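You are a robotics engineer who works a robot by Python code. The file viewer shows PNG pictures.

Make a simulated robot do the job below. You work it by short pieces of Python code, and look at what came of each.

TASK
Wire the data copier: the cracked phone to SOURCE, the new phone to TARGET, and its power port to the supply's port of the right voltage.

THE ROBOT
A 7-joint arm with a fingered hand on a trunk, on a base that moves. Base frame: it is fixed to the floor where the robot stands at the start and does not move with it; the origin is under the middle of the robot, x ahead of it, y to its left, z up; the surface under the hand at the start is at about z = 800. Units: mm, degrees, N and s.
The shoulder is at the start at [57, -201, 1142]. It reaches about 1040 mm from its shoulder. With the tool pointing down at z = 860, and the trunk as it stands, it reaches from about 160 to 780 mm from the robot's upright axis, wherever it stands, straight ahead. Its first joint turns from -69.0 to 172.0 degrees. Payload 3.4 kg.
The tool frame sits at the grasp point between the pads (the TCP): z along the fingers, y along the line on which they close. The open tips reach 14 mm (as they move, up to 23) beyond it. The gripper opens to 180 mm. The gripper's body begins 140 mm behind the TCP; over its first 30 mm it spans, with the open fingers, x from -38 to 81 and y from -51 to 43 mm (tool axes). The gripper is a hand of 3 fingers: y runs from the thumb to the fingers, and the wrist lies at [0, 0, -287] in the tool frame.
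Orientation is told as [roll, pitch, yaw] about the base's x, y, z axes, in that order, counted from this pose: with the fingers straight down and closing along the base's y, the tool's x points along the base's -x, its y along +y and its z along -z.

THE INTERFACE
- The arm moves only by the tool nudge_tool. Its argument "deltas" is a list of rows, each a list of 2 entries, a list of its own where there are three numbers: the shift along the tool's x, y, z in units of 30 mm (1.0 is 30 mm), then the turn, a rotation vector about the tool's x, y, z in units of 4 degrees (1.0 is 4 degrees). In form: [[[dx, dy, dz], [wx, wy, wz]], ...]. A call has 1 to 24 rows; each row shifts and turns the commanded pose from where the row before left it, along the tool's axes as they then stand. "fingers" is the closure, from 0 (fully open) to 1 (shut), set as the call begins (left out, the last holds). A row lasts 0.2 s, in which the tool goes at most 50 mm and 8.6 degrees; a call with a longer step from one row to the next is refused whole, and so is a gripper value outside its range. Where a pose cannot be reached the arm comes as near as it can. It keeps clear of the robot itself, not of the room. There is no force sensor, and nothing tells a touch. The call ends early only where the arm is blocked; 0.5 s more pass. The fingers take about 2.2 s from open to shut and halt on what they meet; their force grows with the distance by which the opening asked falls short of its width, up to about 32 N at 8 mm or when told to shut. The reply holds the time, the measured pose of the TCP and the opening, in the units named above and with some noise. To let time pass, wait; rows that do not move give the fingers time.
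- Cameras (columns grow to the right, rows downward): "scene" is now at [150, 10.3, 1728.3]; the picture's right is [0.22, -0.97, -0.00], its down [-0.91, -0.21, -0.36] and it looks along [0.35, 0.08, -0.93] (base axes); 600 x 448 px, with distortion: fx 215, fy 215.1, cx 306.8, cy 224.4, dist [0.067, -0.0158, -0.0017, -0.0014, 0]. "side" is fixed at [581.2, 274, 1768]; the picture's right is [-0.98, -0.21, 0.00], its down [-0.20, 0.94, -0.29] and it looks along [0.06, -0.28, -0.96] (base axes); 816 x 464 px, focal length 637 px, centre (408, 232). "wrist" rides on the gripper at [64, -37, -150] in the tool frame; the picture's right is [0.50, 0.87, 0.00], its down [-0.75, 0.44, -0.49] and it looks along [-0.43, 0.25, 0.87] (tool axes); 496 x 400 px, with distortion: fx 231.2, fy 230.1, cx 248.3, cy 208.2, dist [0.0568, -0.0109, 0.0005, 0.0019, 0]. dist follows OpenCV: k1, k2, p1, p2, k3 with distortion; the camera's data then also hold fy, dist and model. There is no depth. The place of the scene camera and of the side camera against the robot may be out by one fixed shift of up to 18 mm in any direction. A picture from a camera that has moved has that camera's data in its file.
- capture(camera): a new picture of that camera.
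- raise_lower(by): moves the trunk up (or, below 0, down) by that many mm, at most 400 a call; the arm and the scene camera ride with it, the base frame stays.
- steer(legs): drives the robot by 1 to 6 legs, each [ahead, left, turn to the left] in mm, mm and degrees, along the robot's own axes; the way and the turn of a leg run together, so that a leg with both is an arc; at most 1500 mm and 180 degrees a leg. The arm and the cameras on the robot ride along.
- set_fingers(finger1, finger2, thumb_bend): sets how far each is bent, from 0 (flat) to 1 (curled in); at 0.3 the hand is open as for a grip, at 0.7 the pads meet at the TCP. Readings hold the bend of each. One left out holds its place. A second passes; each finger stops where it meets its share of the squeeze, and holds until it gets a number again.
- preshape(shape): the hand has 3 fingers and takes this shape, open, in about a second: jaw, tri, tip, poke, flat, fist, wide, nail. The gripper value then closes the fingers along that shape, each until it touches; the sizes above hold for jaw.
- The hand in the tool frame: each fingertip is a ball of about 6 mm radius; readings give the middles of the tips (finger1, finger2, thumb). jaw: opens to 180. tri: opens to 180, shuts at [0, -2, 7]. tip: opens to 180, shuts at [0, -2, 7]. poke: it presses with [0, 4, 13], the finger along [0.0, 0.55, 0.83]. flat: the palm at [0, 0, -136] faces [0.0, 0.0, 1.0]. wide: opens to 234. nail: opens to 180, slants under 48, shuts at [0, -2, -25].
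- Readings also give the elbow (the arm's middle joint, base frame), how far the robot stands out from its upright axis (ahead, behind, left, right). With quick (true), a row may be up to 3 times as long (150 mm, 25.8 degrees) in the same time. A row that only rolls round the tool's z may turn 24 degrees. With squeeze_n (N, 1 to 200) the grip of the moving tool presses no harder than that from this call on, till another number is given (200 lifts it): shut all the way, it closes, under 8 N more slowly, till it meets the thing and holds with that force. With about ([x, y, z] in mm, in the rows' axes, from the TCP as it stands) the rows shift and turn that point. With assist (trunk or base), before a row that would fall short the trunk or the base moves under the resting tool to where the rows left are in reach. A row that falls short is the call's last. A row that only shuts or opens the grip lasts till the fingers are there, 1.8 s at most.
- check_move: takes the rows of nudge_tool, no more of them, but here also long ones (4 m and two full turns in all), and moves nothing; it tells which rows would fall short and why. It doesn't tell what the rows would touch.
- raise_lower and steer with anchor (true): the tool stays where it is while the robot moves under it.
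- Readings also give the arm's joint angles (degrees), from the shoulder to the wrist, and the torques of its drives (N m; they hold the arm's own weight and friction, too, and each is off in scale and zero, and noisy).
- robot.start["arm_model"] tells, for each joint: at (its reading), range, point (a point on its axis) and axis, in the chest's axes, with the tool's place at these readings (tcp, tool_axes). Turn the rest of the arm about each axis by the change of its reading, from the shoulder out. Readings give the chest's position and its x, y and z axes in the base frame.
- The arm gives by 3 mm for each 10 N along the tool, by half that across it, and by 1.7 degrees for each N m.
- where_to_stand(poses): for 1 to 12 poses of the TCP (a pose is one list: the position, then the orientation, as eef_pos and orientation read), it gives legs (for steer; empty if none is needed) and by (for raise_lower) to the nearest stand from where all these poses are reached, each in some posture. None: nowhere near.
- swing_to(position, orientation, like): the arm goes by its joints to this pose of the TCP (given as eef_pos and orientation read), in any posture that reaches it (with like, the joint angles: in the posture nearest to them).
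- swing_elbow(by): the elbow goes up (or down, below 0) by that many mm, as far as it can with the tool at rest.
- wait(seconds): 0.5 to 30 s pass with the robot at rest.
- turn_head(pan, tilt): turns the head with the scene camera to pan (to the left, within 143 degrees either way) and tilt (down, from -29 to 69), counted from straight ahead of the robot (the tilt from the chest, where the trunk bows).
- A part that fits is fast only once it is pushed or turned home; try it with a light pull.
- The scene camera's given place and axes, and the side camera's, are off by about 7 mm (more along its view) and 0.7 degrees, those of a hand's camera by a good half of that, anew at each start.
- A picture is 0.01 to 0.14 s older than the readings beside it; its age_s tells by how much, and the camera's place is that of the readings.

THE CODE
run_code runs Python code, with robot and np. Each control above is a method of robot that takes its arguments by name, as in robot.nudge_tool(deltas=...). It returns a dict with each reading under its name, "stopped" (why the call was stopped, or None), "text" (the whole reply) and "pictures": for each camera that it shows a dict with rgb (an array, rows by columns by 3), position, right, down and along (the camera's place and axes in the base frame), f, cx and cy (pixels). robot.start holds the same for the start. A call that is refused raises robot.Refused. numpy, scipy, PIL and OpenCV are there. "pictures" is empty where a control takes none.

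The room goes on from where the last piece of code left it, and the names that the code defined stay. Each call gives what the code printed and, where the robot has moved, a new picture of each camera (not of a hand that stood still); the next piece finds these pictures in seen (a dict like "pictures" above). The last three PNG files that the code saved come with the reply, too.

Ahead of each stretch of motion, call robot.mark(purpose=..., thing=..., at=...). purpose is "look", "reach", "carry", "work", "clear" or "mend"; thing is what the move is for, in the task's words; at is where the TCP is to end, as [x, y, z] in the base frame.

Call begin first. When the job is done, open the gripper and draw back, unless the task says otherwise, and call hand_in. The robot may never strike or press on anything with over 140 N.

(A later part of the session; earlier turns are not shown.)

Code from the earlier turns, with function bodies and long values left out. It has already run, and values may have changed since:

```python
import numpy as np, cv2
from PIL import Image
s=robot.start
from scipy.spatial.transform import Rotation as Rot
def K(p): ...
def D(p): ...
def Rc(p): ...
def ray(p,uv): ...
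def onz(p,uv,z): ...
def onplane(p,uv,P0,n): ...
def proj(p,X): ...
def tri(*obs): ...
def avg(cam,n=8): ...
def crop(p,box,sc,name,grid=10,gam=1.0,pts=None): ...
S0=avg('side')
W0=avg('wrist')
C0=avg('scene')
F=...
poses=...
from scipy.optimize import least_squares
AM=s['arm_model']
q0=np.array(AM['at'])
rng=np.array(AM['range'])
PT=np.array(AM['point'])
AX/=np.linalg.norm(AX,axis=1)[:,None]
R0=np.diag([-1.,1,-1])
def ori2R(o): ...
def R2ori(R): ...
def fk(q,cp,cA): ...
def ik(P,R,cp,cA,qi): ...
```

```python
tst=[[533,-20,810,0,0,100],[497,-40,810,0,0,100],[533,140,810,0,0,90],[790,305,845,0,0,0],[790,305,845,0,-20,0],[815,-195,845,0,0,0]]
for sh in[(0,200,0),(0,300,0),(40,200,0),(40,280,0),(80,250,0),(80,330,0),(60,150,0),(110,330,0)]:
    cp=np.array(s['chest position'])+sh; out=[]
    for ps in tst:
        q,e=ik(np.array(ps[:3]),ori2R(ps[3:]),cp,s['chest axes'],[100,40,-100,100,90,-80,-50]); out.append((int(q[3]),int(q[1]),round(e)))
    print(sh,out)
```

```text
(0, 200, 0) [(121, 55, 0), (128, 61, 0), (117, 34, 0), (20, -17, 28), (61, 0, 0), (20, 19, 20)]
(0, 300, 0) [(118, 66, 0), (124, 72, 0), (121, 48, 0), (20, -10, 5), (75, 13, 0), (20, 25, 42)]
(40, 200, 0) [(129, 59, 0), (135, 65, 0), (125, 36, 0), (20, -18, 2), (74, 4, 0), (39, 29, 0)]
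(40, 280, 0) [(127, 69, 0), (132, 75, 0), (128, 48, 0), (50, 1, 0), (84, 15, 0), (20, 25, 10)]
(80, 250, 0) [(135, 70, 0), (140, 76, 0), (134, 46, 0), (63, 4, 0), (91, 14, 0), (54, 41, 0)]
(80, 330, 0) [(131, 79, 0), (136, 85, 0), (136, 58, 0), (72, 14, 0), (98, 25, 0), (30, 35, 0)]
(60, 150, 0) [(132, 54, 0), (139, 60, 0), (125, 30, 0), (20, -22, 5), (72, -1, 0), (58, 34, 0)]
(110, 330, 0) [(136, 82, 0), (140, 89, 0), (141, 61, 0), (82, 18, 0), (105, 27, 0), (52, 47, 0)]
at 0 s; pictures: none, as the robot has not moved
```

```python
r=robot.capture(camera='wrist'); print({k:v for k,v in r.items() if k!='pictures'})
robot.mark(purpose='reach',thing='the cable for the cracked phone',at=[604,266,1153])
r=robot.steer(legs=[[80,250,0]]); print(r['text']); last=r
```

```text
{'stopped': None, 'text': 'taken', 'taken': ''}
clock: 2.5
eef_pos: [604.9, 263.1, 1152.0]
orientation: [0.1, 0.2, -0.1]
grip_width: 179.9
shape: jaw
bend: [0.3, 0.3, 0.3]
fingertips: [[83.1, 48.0, 7.9], [-82.9, 48.7, 6.5], [-0.4, -95.5, 6.7]]
joint angles: [116.7, 18.0, -67.4, 95.7, 113.6, -115.2, -3.2]
joint torques: [20.66, -0.21, 10.29, -3.11, -0.68, -0.05, -0.23]
elbow: [488.2, -44.9, 1278.7]
trunk travel left (down, up): [-250.0, 292.0]
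robot x, y, heading: [81.9, 243.9, -0.2]
stands out: [617.0, 276.0, 264.0, 370.0]
chest position: [122.5, 243.1, 1144.3]
chest axes: [[0.9918, 0.0002, -0.1275], [0.0001, 1.0, 0.0023], [0.1275, -0.0023, 0.9918]]
head pan, tilt: [13.0, 68.7]
at 2 s; pictures: scene, wrist, side
```

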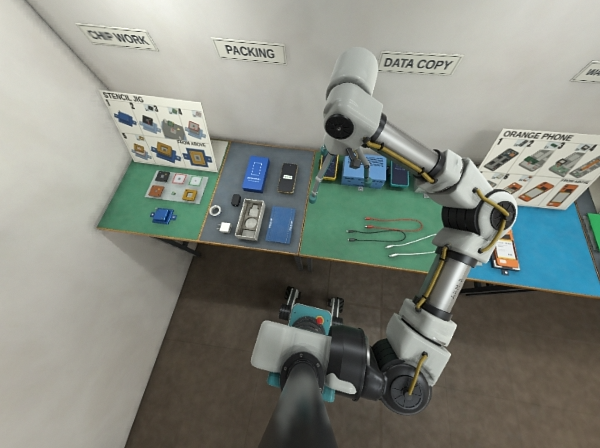

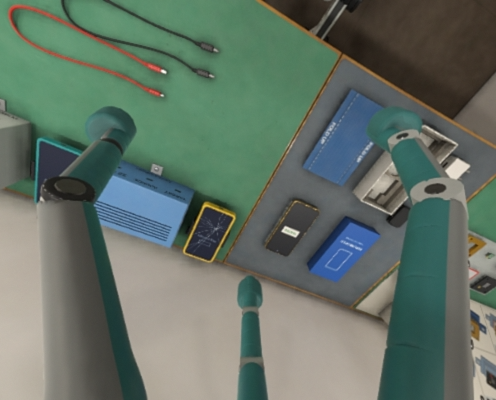

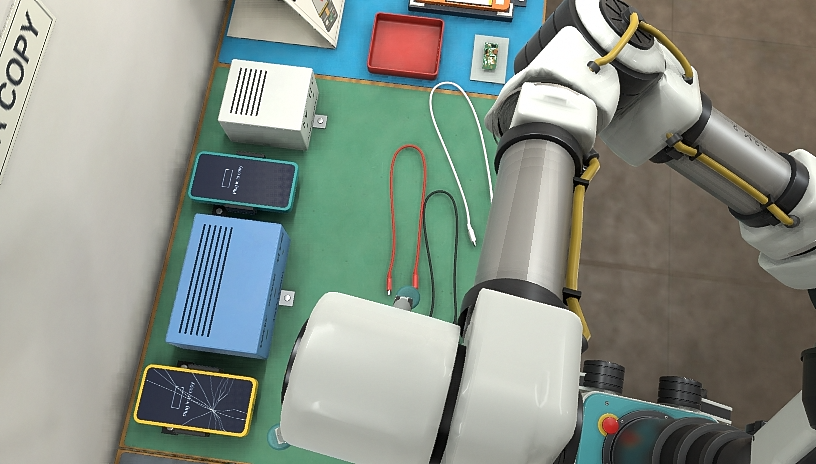

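```python
W1=avg('wrist');S1=avg('side');C1=avg('scene')
def pose(r): return np.array(r['eef_pos'],float),ori2R(r['orientation'])
# nominal hand-eye
P_,R_=pose(s); Rwc0=Rc(W0)@R_; tc0=R_.T@(W0['position']-P_)
P_,R_=pose(last); Rwc1=Rc(W1)@R_; tc1=R_.T@(W1['position']-P_)
print(tc0,tc1,Rwc0.round(3),Rwc1.round(3))
Rct=Rot.from_matrix([Rwc0,Rwc1]).mean().as_matrix(); tct=(tc0+tc1)/2
def camat(P,R):
    p={k:W0[k] for k in('f','fy','cx','cy','dist')}; M=Rct@R.T
    p.update(position=P+R@tct,right=M[0],down=M[1],along=M[2]); return p
pts={'Y':(798,305,840),'L':(807,195,842),'M':(811,133,842),'P':(816,72,842),'T':(822,-25,840),'12':(836,-195,842),'rS':(648,90,803),'rL':(610,80,803),'wS':(533,-15,803),'wL':(497,-35,803),'b1':(572,155,805)}
def preview(P,o,name):
    p=camat(np.array(P,float),ori2R(o)); a=cv2.resize(W1['rgb'],None,fx=2,fy=2); print('cam',p['position'].round(0))
    for k,X in pts.items():
        if (np.array(X)-p['position'])@p['along']<30: continue
        u=proj(p,X); print(k,u.round(0),round(np.linalg.norm(np.array(X)-p['position'])),end='; ')
        if np.abs(u).max()<2000: cv2.putText(a,k,(int(2*u[0]),int(2*u[1])),0,.7,(255,0,255),2);cv2.circle(a,(int(2*u[0]),int(2*u[1])),4,(255,255,0),-1)
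    Image.fromarray(a).save(name); print()
preview([715,190,900],[0,-30,0],'a.png')
preview([730,200,930],[0,-40,0],'b.png')
```

```text
[  65.79457892  -38.05312684 -149.75203813] [  64.85870507  -38.74912943 -150.84237914] [[ 0.502  0.865  0.001]
 [-0.753  0.438 -0.492]
 [-0.426  0.246  0.871]] [[ 0.501  0.865 -0.   ]
 [-0.753  0.436 -0.493]
 [-0.427  0.247  0.87 ]]
cam [583. 152. 997.]
Y [310. 230.] 307; L [231. 196.] 276; M [181. 172.] 276; P [126. 148.] 291; T [25. 99.] 336; 12 [-192.    2.] 456; rS [193. -59.] 214; rL [ 193. -191.] 209; b1 [ 395. -197.] 193; 
cam [ 583.  162. 1003.]
Y [324. 191.] 305; L [244. 152.] 278; M [194. 125.] 280; P [139.  97.] 297; T [37. 40.] 344; 12 [-172.  -63.] 466; rS [ 203. -181.] 222; rL [ 208. -322.] 218; b1 [ 417. -255.] 199;
at 2 s; pictures: a.png, b.png
```

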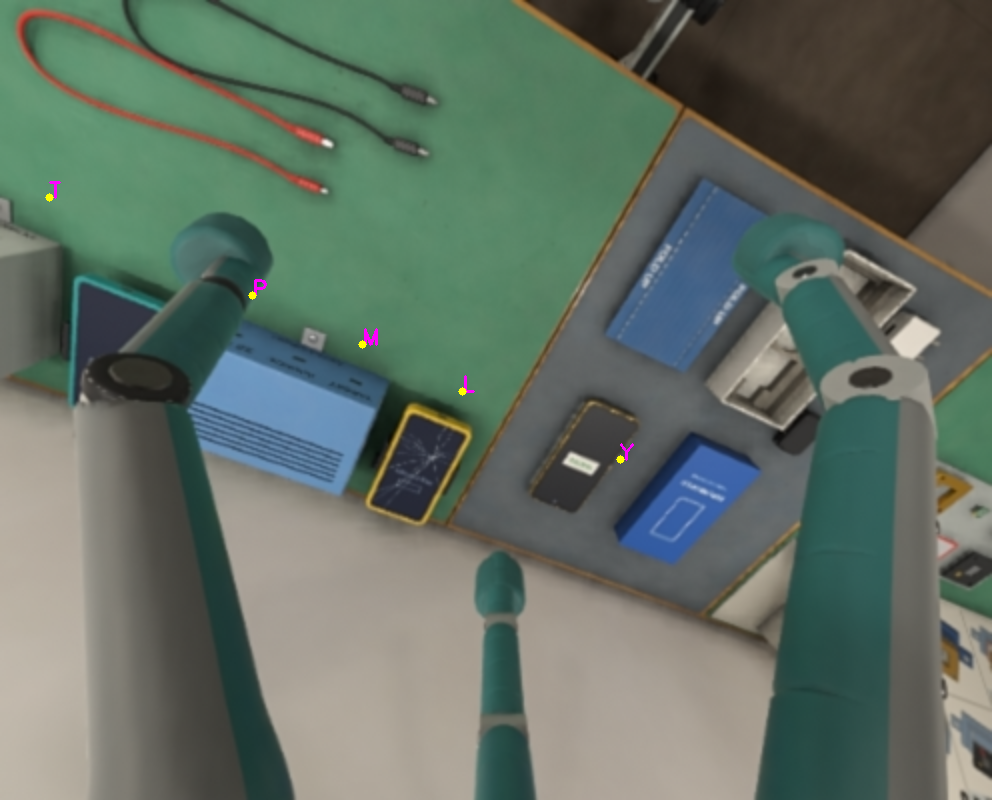

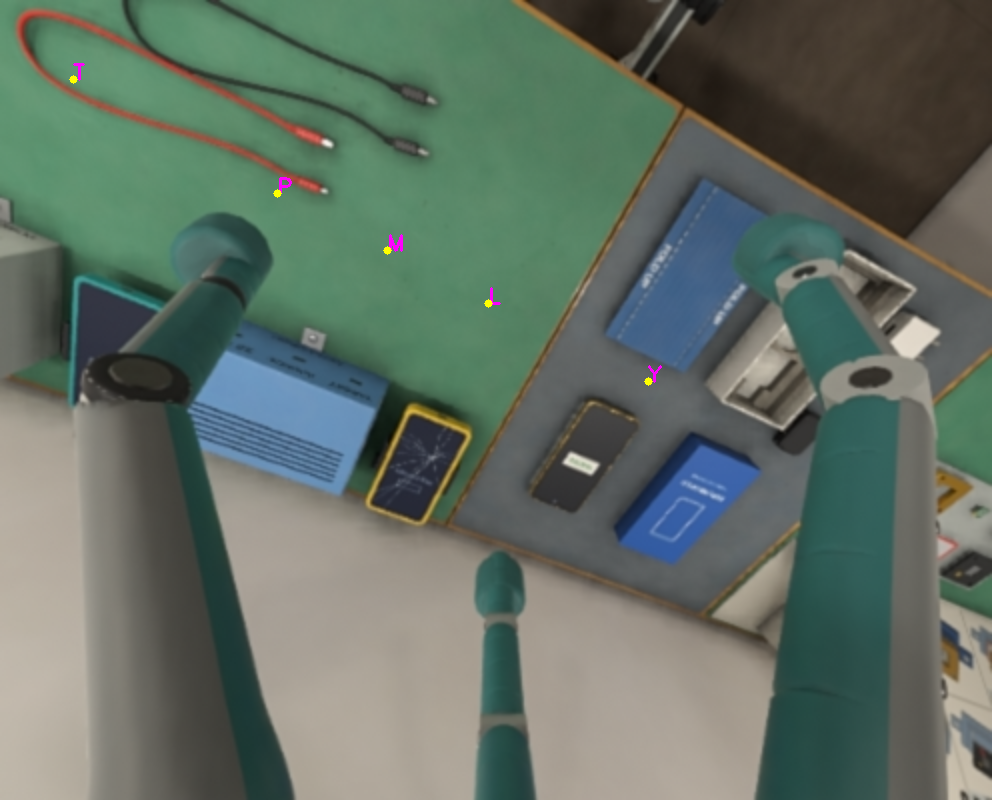

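```python
from scipy.spatial.transform import Slerp
CMD=list(pose(last))
def rows_for(wps,step=40,ang=7.5,start=None):
    P,R=start or CMD; rows=[]
    for w in wps:
        P2,R2=np.array(w[0],float),(w[1] if np.shape(w[1])==(3,3) else ori2R(w[1]))
        st=w[2] if len(w)>2 else step
        rv=Rot.from_matrix(R.T@R2).as_rotvec()
        n=int(max(1,np.ceil(np.linalg.norm(P2-P)/st-1e-6),np.ceil(np.degrees(np.linalg.norm(rv))/ang)))
        dP=(P2-P)/n; dR=Rot.from_rotvec(rv/n).as_matrix()
        for i in range(n):
            rows.append([list(map(float,R.T@dP/30)),list(map(float,np.degrees(rv/n)/4))]); R=R@dR; P=P+dP
    return rows,(P,R)
LOG=[]
def show(r):
    print('t',r['clock'],'pos',r['eef_pos'],'ori',r['orientation'],'w',r['grip_width'],'stop',r['stopped']); print(' tips',r['fingertips'],'q',r['joint angles'],'tq',r['joint torques'],'cmd',CMD[0].round(1),R2ori(CMD[1]).round(1))
def go(wps,step=40,ang=7.5,check=False,pad=0,**kw):
    global last
    rows,end=rows_for(wps,step,ang); rows+= [[[0,0,0],[0,0,0]]]*pad
    if check: print(len(rows),robot.check_move(deltas=rows)['text']); return
    assert len(rows)<=24,len(rows)
    r=robot.nudge_tool(deltas=rows,**kw); last=r; CMD[:]=end; LOG.append(r)
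    if r['stopped']: print(r['text']); CMD[:]=pose(r)
    show(r); return r
w=[([765,205,915],[0,-45,0])]
go(w,check=True)
robot.mark(purpose='look',thing='the labels and ports of the copier and the phones',at=[765,205,915])
r=go(w,step=35); print(r['text'])
```

```text
8 every row is in reach
fingertips at the last pose, as now bent (base frame): [[710.0, 252.0, 853.0], [827.0, 253.0, 970.0], [769.0, 108.0, 912.0]]
t 5.8 pos [763.9, 202.6, 916.3] ori [0.1, -45.0, -0.2] w 179.9 stop None
 tips [[83.1, 48.0, 7.9], [-82.9, 48.7, 6.5], [-0.4, -95.5, 6.7]] q [100.1, 34.5, -104.5, 123.3, 39.0, -81.1, 7.9] tq [19.43, -1.29, 11.78, -0.3, -0.94, -0.13, -0.23] cmd [765. 205. 915.] [  0. -45.  -0.]
clock: 5.8
eef_pos: [763.9, 202.6, 916.3]
orientation: [0.1, -45.0, -0.2]
grip_width: 179.9
shape: jaw
bend: [0.3, 0.3, 0.3]
fingertips: [[83.1, 48.0, 7.9], [-82.9, 48.7, 6.5], [-0.4, -95.5, 6.7]]
joint angles: [100.1, 34.5, -104.5, 123.3, 39.0, -81.1, 7.9]
joint torques: [19.43, -1.29, 11.78, -0.3, -0.94, -0.13, -0.23]
elbow: [471.8, -148.2, 1150.7]
joints allow a turn about the tool's z of: [250.0, -210.0]
trunk travel left (down, up): [-250.0, 292.0]
robot x, y, heading: [81.9, 243.4, -0.2]
stands out: [758.0, 276.0, 264.0, 471.0]
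chest position: [121.1, 241.8, 1144.7]
chest axes: [[0.9919, 0.0002, -0.1267], [0.0002, 1.0, 0.0033], [0.1267, -0.0033, 0.9919]]
head pan, tilt: [13.0, 68.7]
at 6 s; pictures: scene, wrist, side
```

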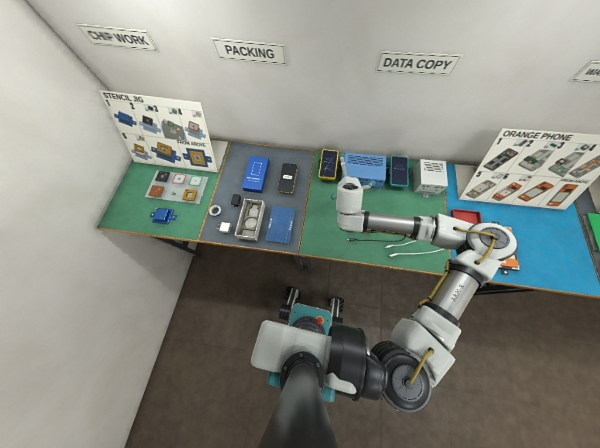

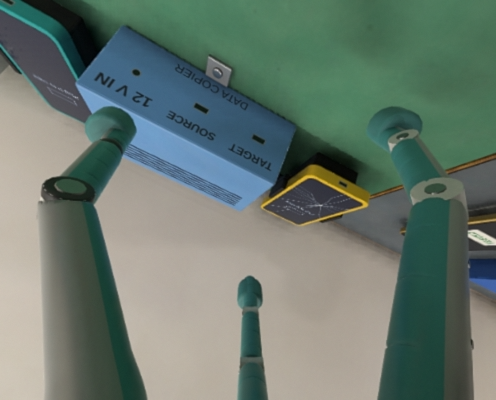

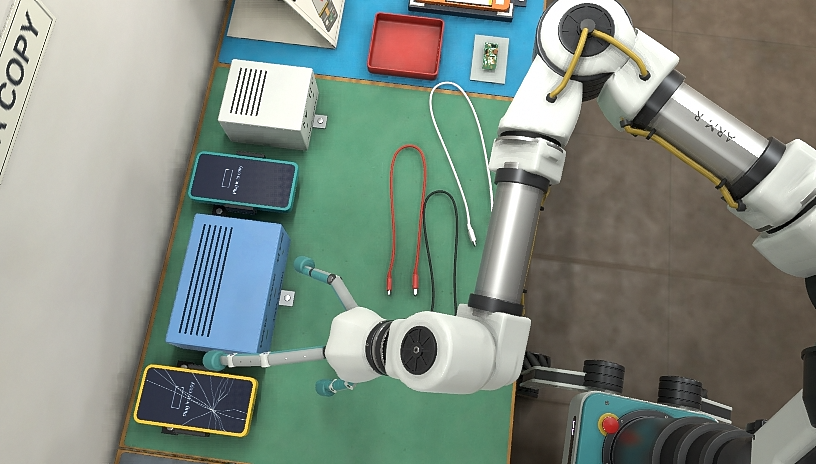

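```python
W2=avg('wrist',12)
def rect(p,O,ex,ey,w,h,sc,gam=1.0):
    # plane patch centred at O, ex right, ey up, w x h mm
    xs=(np.arange(int(w*sc))+.5)/sc-w/2; ys=h/2-(np.arange(int(h*sc))+.5)/sc
    X,Y=np.meshgrid(xs,ys); Pw=np.array(O)+X[...,None]*np.array(ex)+Y[...,None]*np.array(ey)
    Xc=(Pw-p['position'])@Rc(p).T; x=Xc[...,0]/Xc[...,2]; y=Xc[...,1]/Xc[...,2]; k1,k2,p1,p2,k3=D(p); r2=x*x+y*y; f=1+k1*r2+k2*r2*r2
    u=p['f']*(x*f+2*p1*x*y+p2*(r2+2*x*x))+p['cx']; v=p.get('fy',p['f'])*(y*f+p1*(r2+2*y*y)+2*p2*x*y)+p['cy']
    a=cv2.remap(p.get('f32',p['rgb'].astype(np.float32)),u.astype(np.float32),v.astype(np.float32),cv2.INTER_LANCZOS4)
    return (255*np.clip(a/255.,0,1)**gam).astype(np.uint8)
def ticks(a,w,h,sc,t=10):
    a=a.copy()
    for x in np.arange(-(w/2//t)*t,w/2,t):
        X=int((x+w/2)*sc); cv2.line(a,(X,0),(X,8),(255,255,0),1); cv2.putText(a,'%g'%x,(X-8,20),0,.38,(255,0,255),1)
    for y in np.arange(-(h/2//t)*t,h/2,t):
        Y=int((h/2-y)*sc); cv2.line(a,(0,Y),(8,Y),(255,255,0),1); cv2.putText(a,'%g'%y,(10,Y+4),0,.38,(255,0,255),1)
    return a
def save(a,n): Image.fromarray(a).save(n)
crop(W2,(110,15,310,195),6,'a.png',gam=.7)
crop(W2,(290,140,380,220),12,'b.png',gam=.8)
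ex=np.array([.075,-.997,0])
save(ticks(rect(W2,[806,185,840],ex,[0,0,1],330,100,4,.7),330,100,4),'c.png')
```

```text
at 6 s; pictures: a.png, b.png, c.png
```

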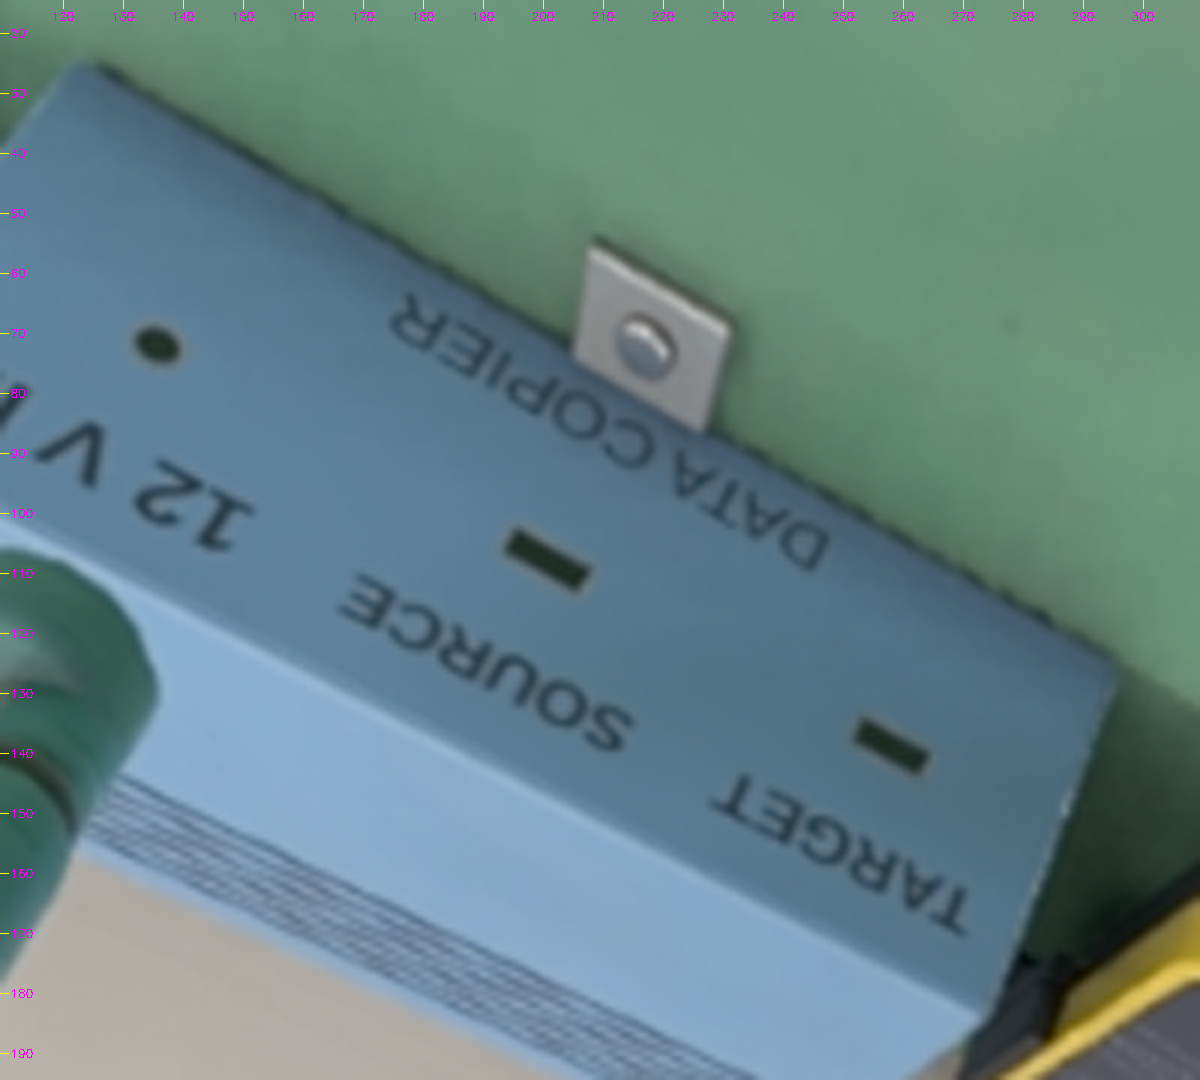

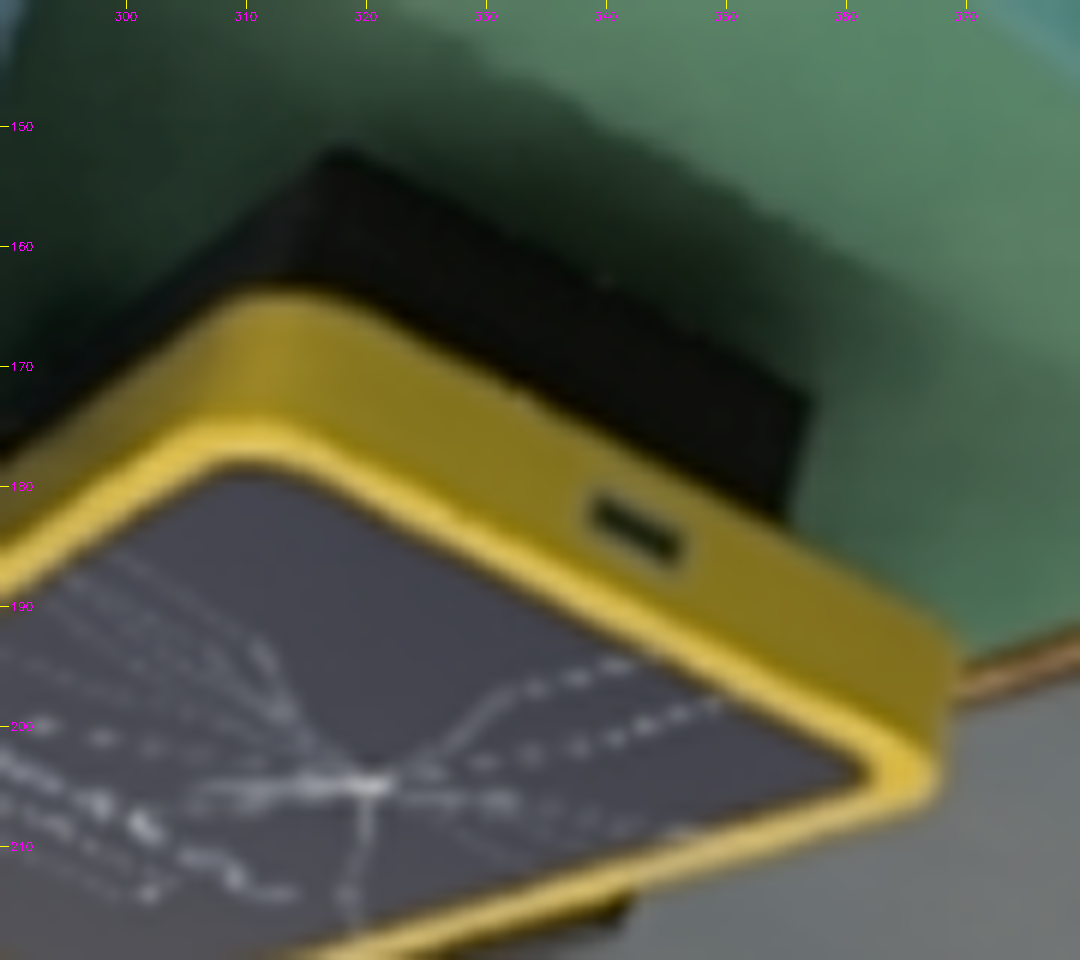

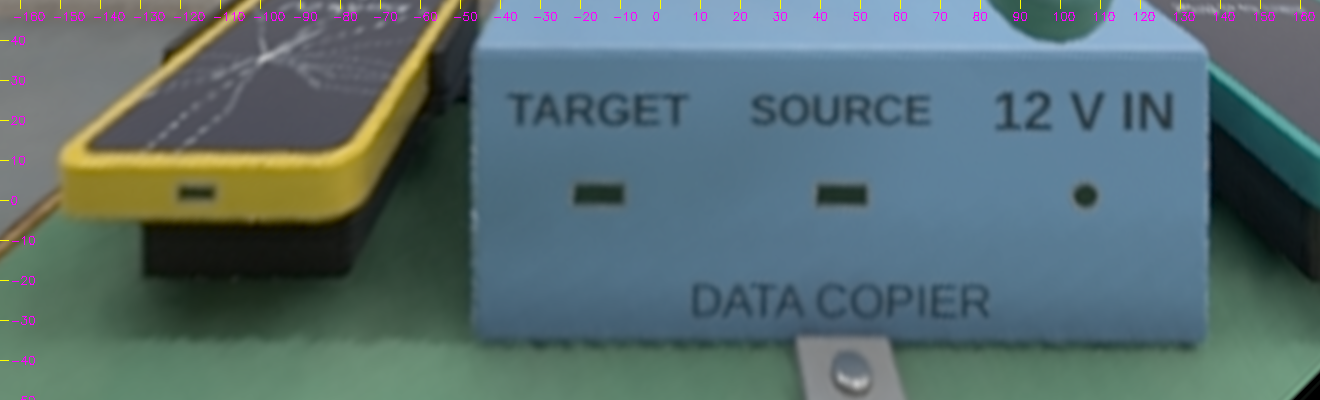

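```python
preview([630,70,850],[0,0,85],'a.png')
preview([625,55,850],[0,0,85],'b.png')
go([([630,65,850],[0,0,85])],check=True)
```

```text
cam [ 663.    2. 1000.]
Y [  1. 316.] 369; L [-17. 235.] 289; M [-31. 166.] 254; P [-53.  67.] 231; T [ -80. -184.] 228; rS [222. 184.] 217; rL [264. 191.] 219; wS [403. 131.] 237; wL [459. 126.] 260; b1 [264. 260.] 264; 
cam [ 658.  -13. 1000.]
Y [ -4. 324.] 383; L [-23. 246.] 301; M [-37. 181.] 265; P [-60.  90.] 240; T [ -95. -146.] 230; rS [211. 196.] 223; rL [252. 202.] 223; wS [385. 146.] 233; wL [438. 141.] 255; b1 [254. 268.] 272; 
13 every row is in reach
fingertips at the last pose, as now bent (base frame): [[574.0, -15.0, 845.0], [588.0, 151.0, 845.0], [724.0, 56.0, 845.0]]
at 6 s; pictures: scene, wrist, side, a.png, b.png
```

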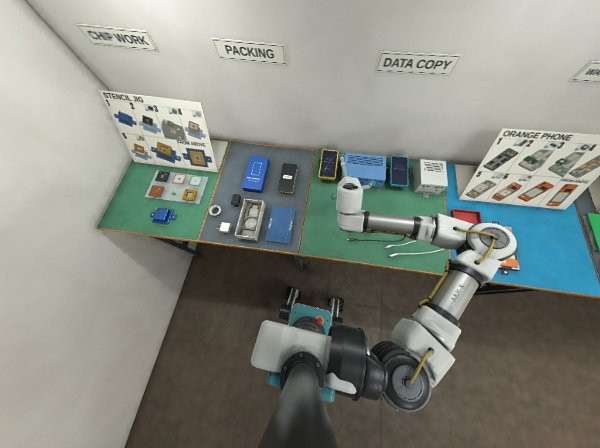

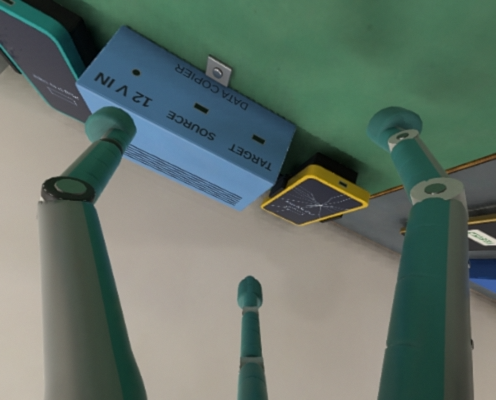

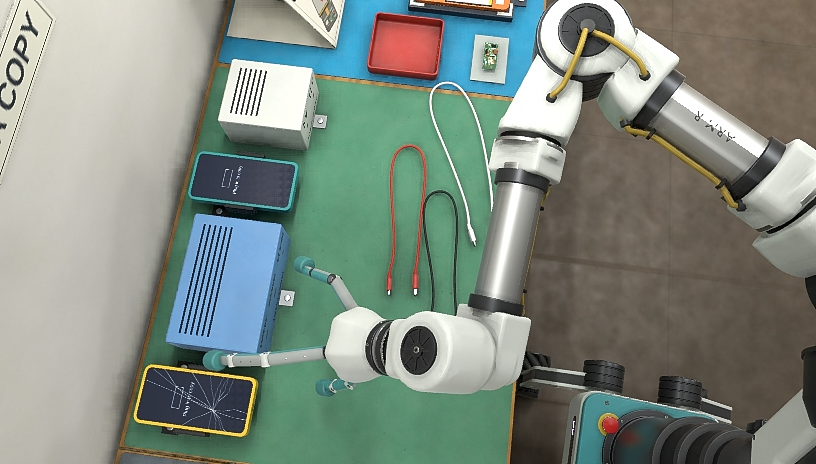

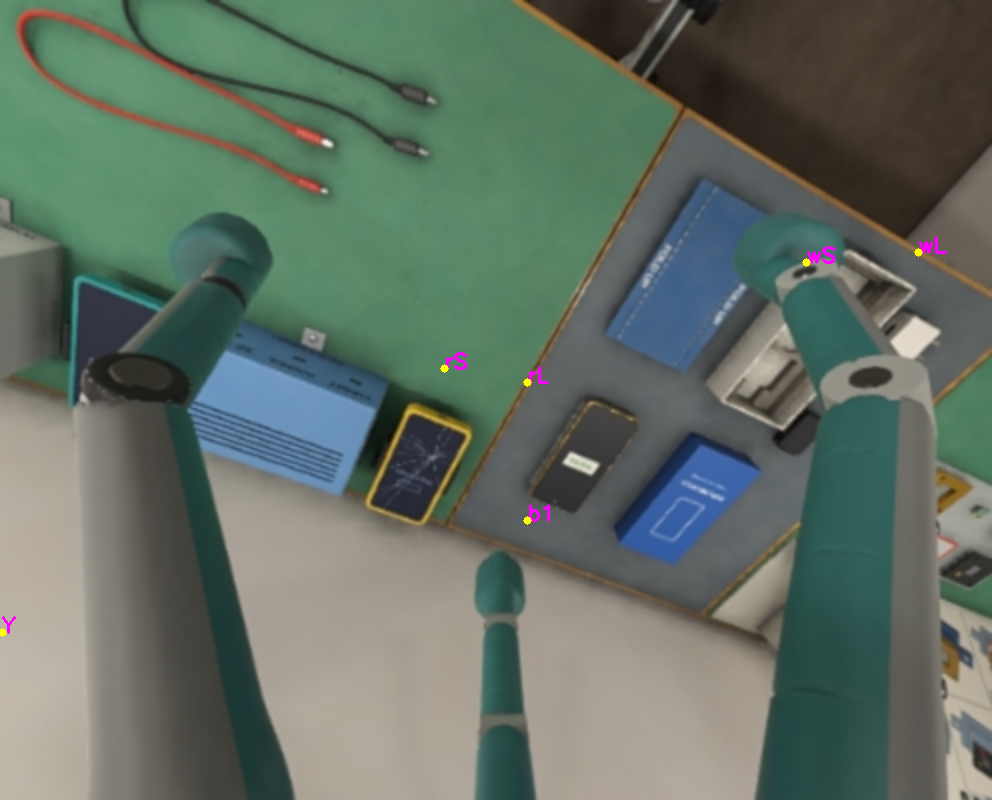

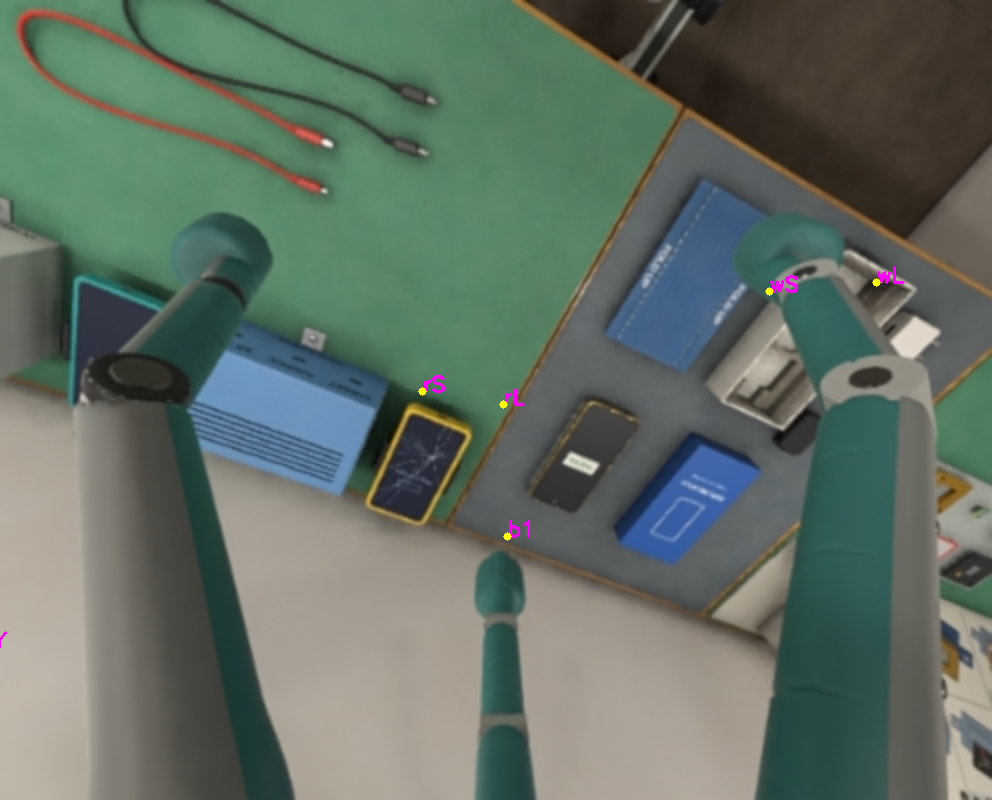

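```python
crop(W2,(0,0,100,60),10,'a.png',gam=.8)
preview([605,60,850],[0,0,83],'b.png')
robot.mark(purpose='reach',thing='the cable for the cracked phone',at=[605,60,850])
r=go([([605,60,850],[0,0,83])],step=35)
W3=avg('wrist',12)
crop(W3,(150,90,440,290),4,'b.png')
```

```text
cam [ 635.  -10. 1000.]
Y [-17. 322.] 389; L [-46. 242.] 311; M [-68. 174.] 276; P [-101.   78.] 254; T [-135. -151.] 247; rS [193. 185.] 221; rL [236. 190.] 218; wS [369. 125.] 222; wL [424. 119.] 242; b1 [243. 260.] 263; 
t 8.9 pos [603.4, 58.3, 851.6] ori [0.0, -0.3, 83.1] w 179.9 stop None
 tips [[83.1, 48.0, 7.9], [-82.9, 48.7, 6.5], [-0.4, -95.5, 6.7]] q [113.0, 51.2, -109.3, 124.5, 94.5, -78.8, -102.0] tq [17.03, -3.89, 11.12, -1.75, -0.67, -0.04, -0.29] cmd [605.  60. 850.] [ 0. -0. 83.]
at 9 s; pictures: scene, wrist, side, a.png, b.png
```

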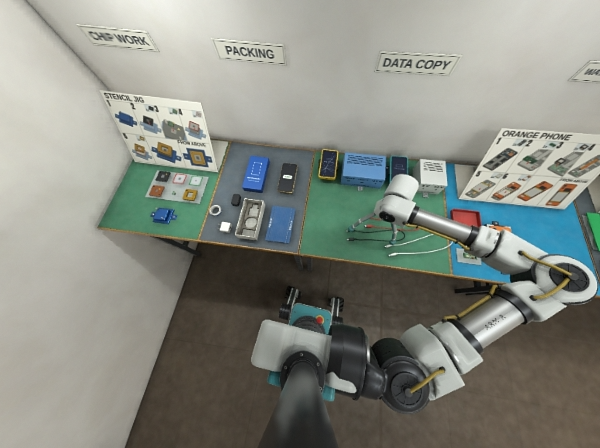

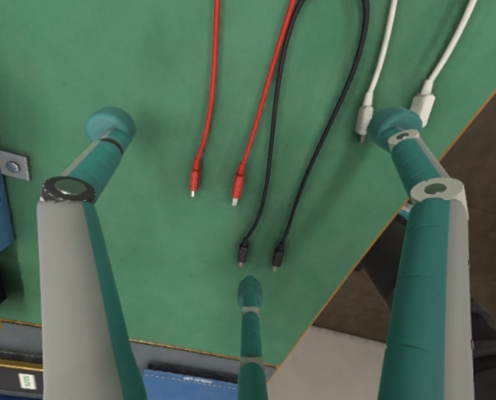

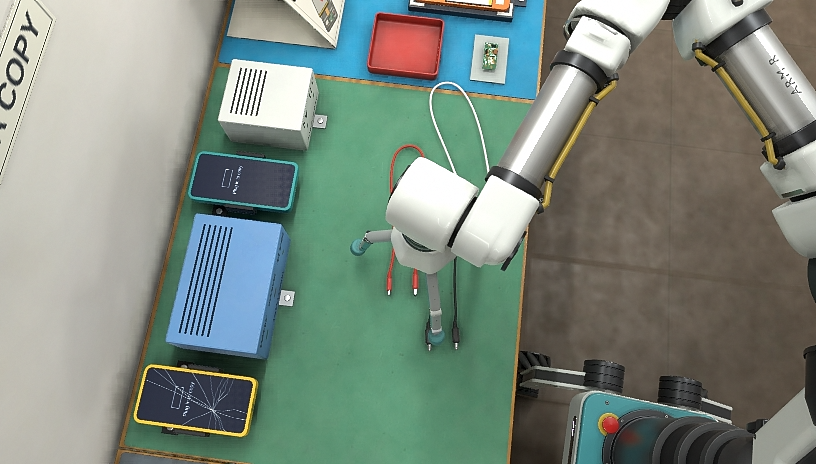

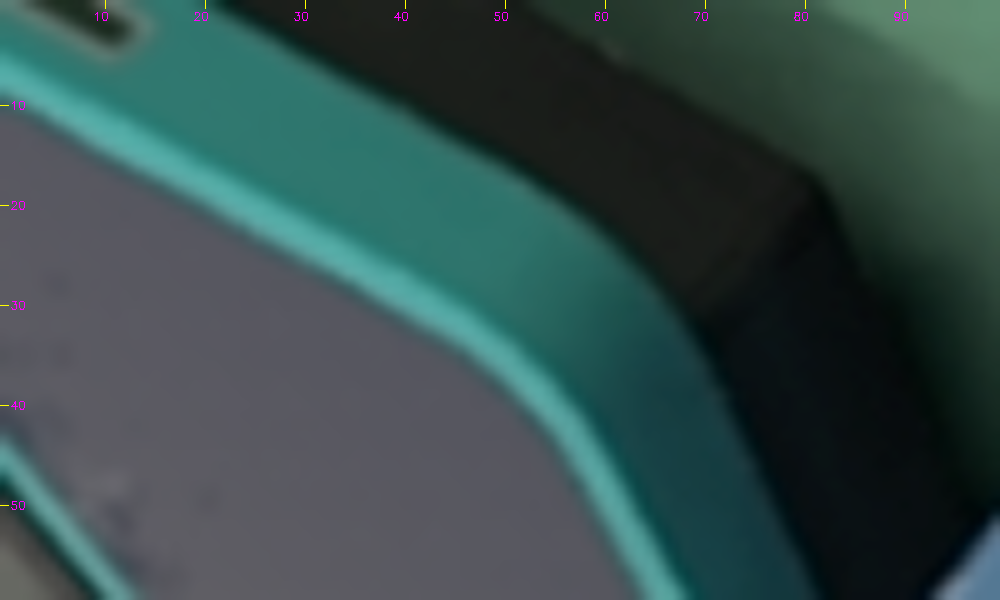

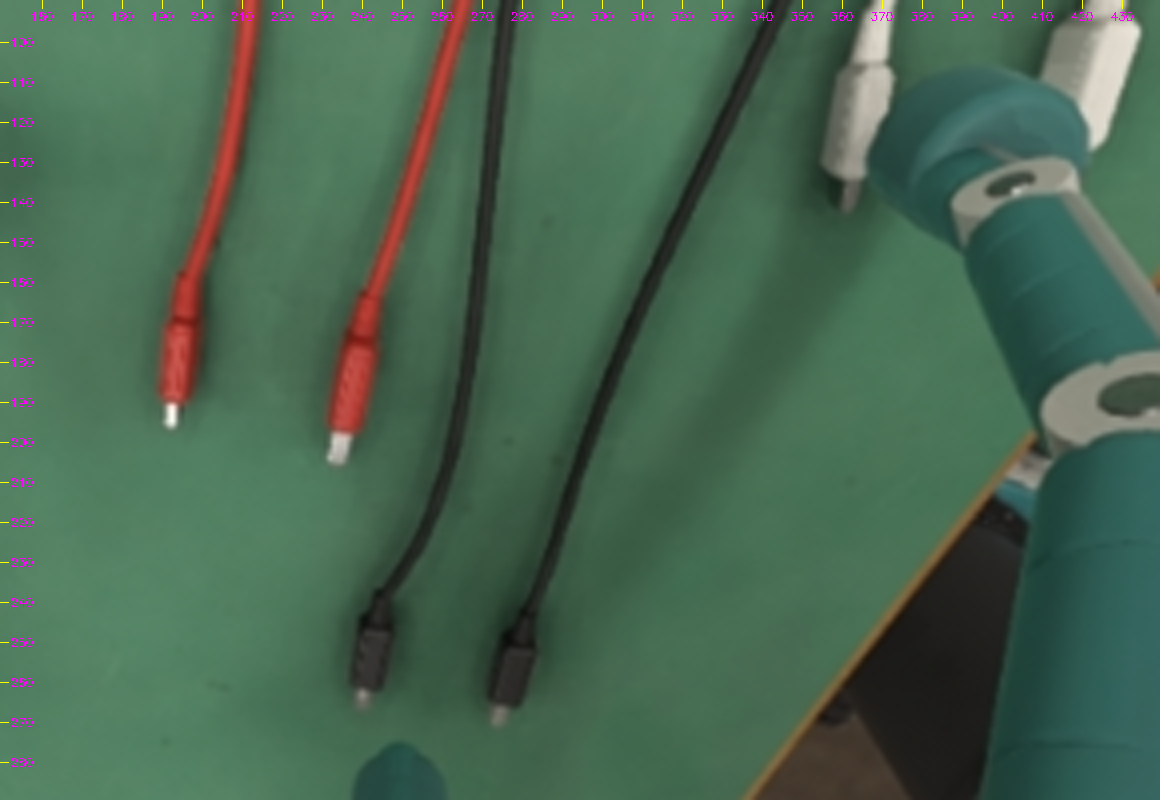

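```python
crop(W3,(180,150,260,215),15,'a.png',grid=5,gam=.8)
crop(W3,(345,80,445,150),12,'b.png',grid=5,gam=1.3)
crop(W3,(228,230,298,280),15,'c.png',grid=5,gam=.55)
```

```text
at 9 s; pictures: a.png, b.png, c.png
```

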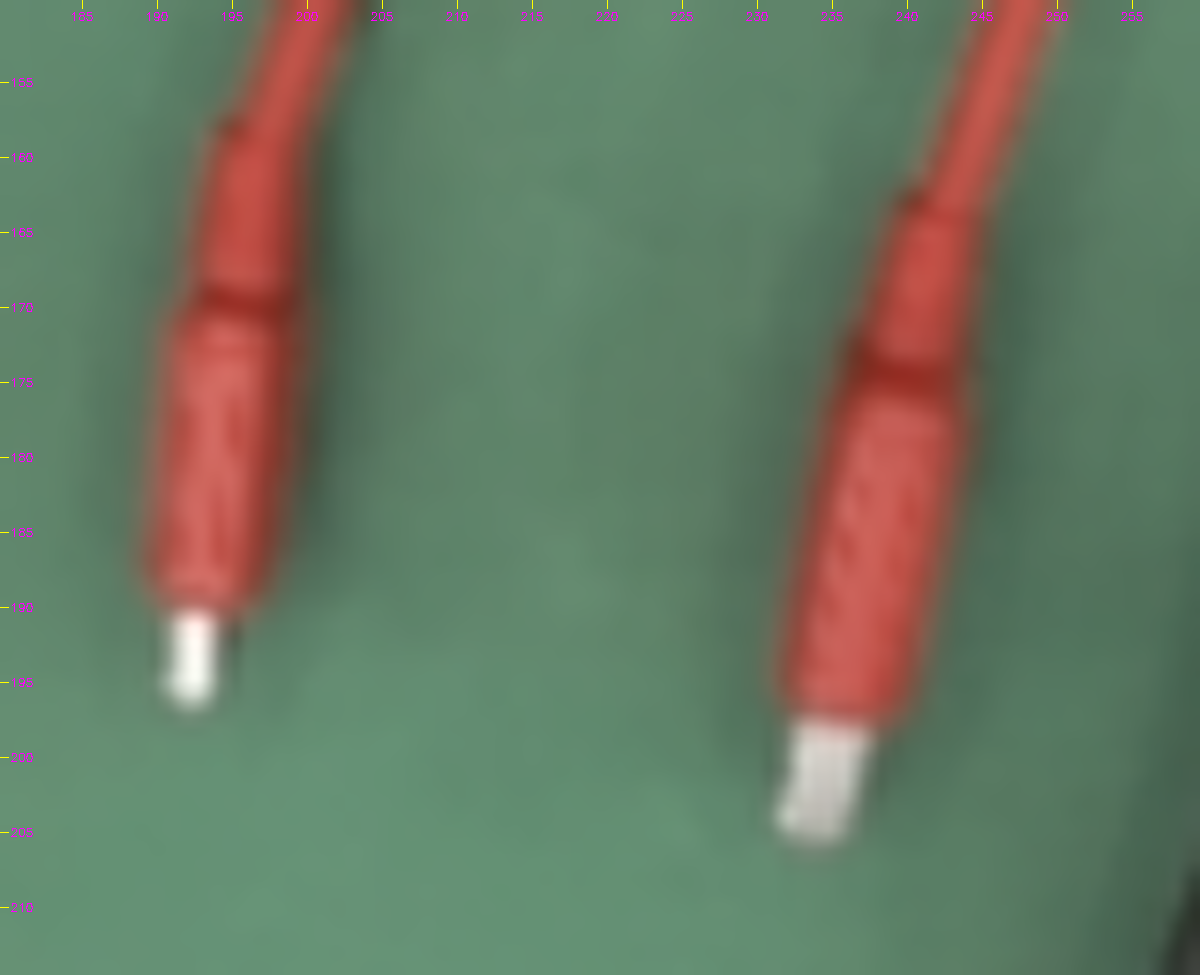

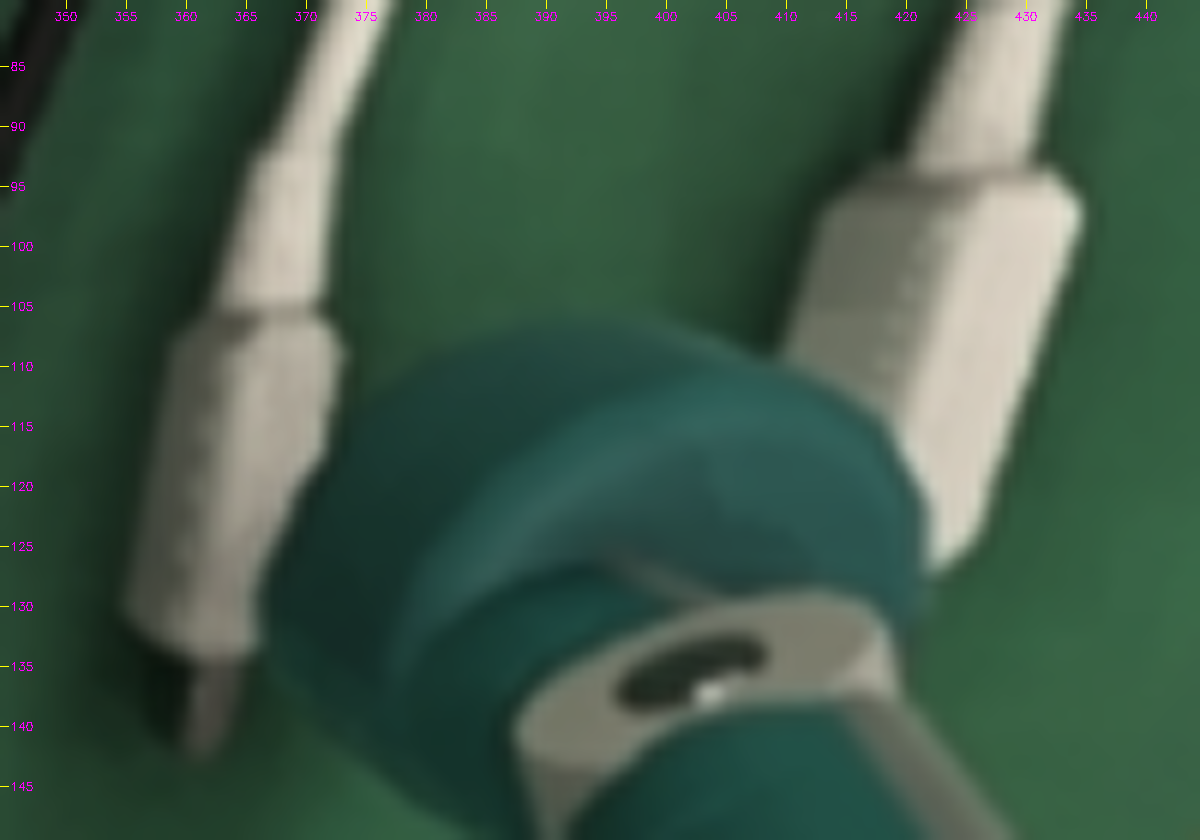

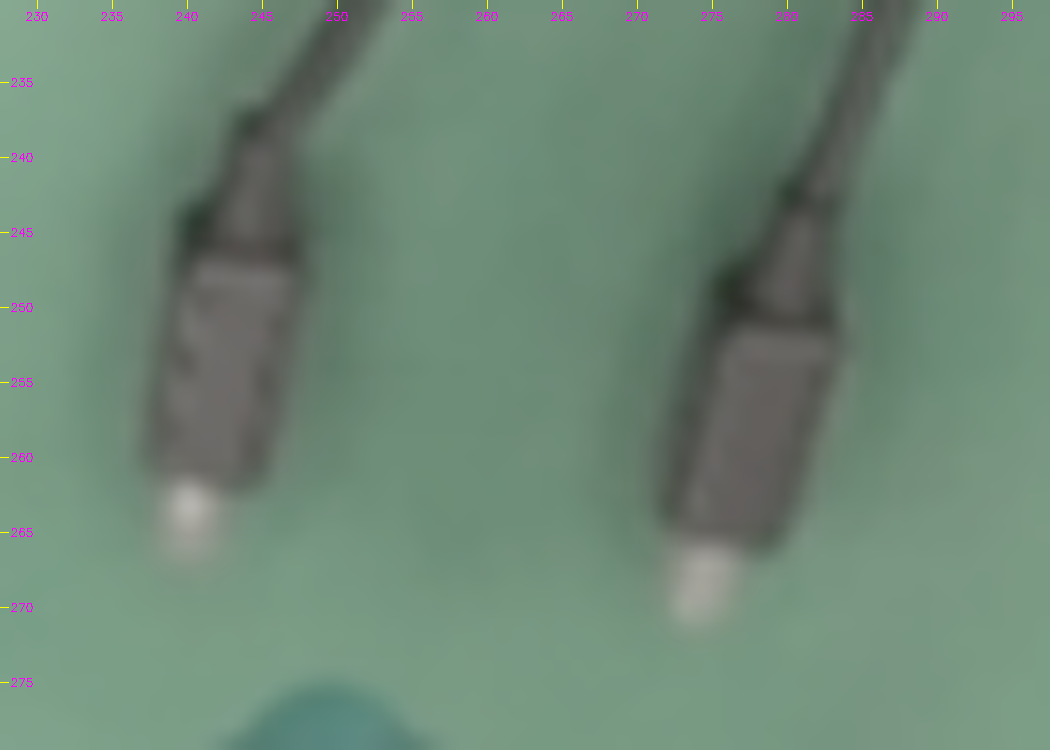

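```python
print([list(r['pictures'].keys()) for r in LOG])
S2=LOG[0]['pictures']['side'] if 'side' in LOG[0]['pictures'] else None
S3=avg('side')
if S2 is not None: crop(S2,(190,240,420,410),5,'a.png')
crop(S3,(335,200,480,360),7,'b.png')
crop(S0,(395,70,640,270),5,'c.png')
```

```text
[[], []]
at 9 s; pictures: b.png, c.png
```

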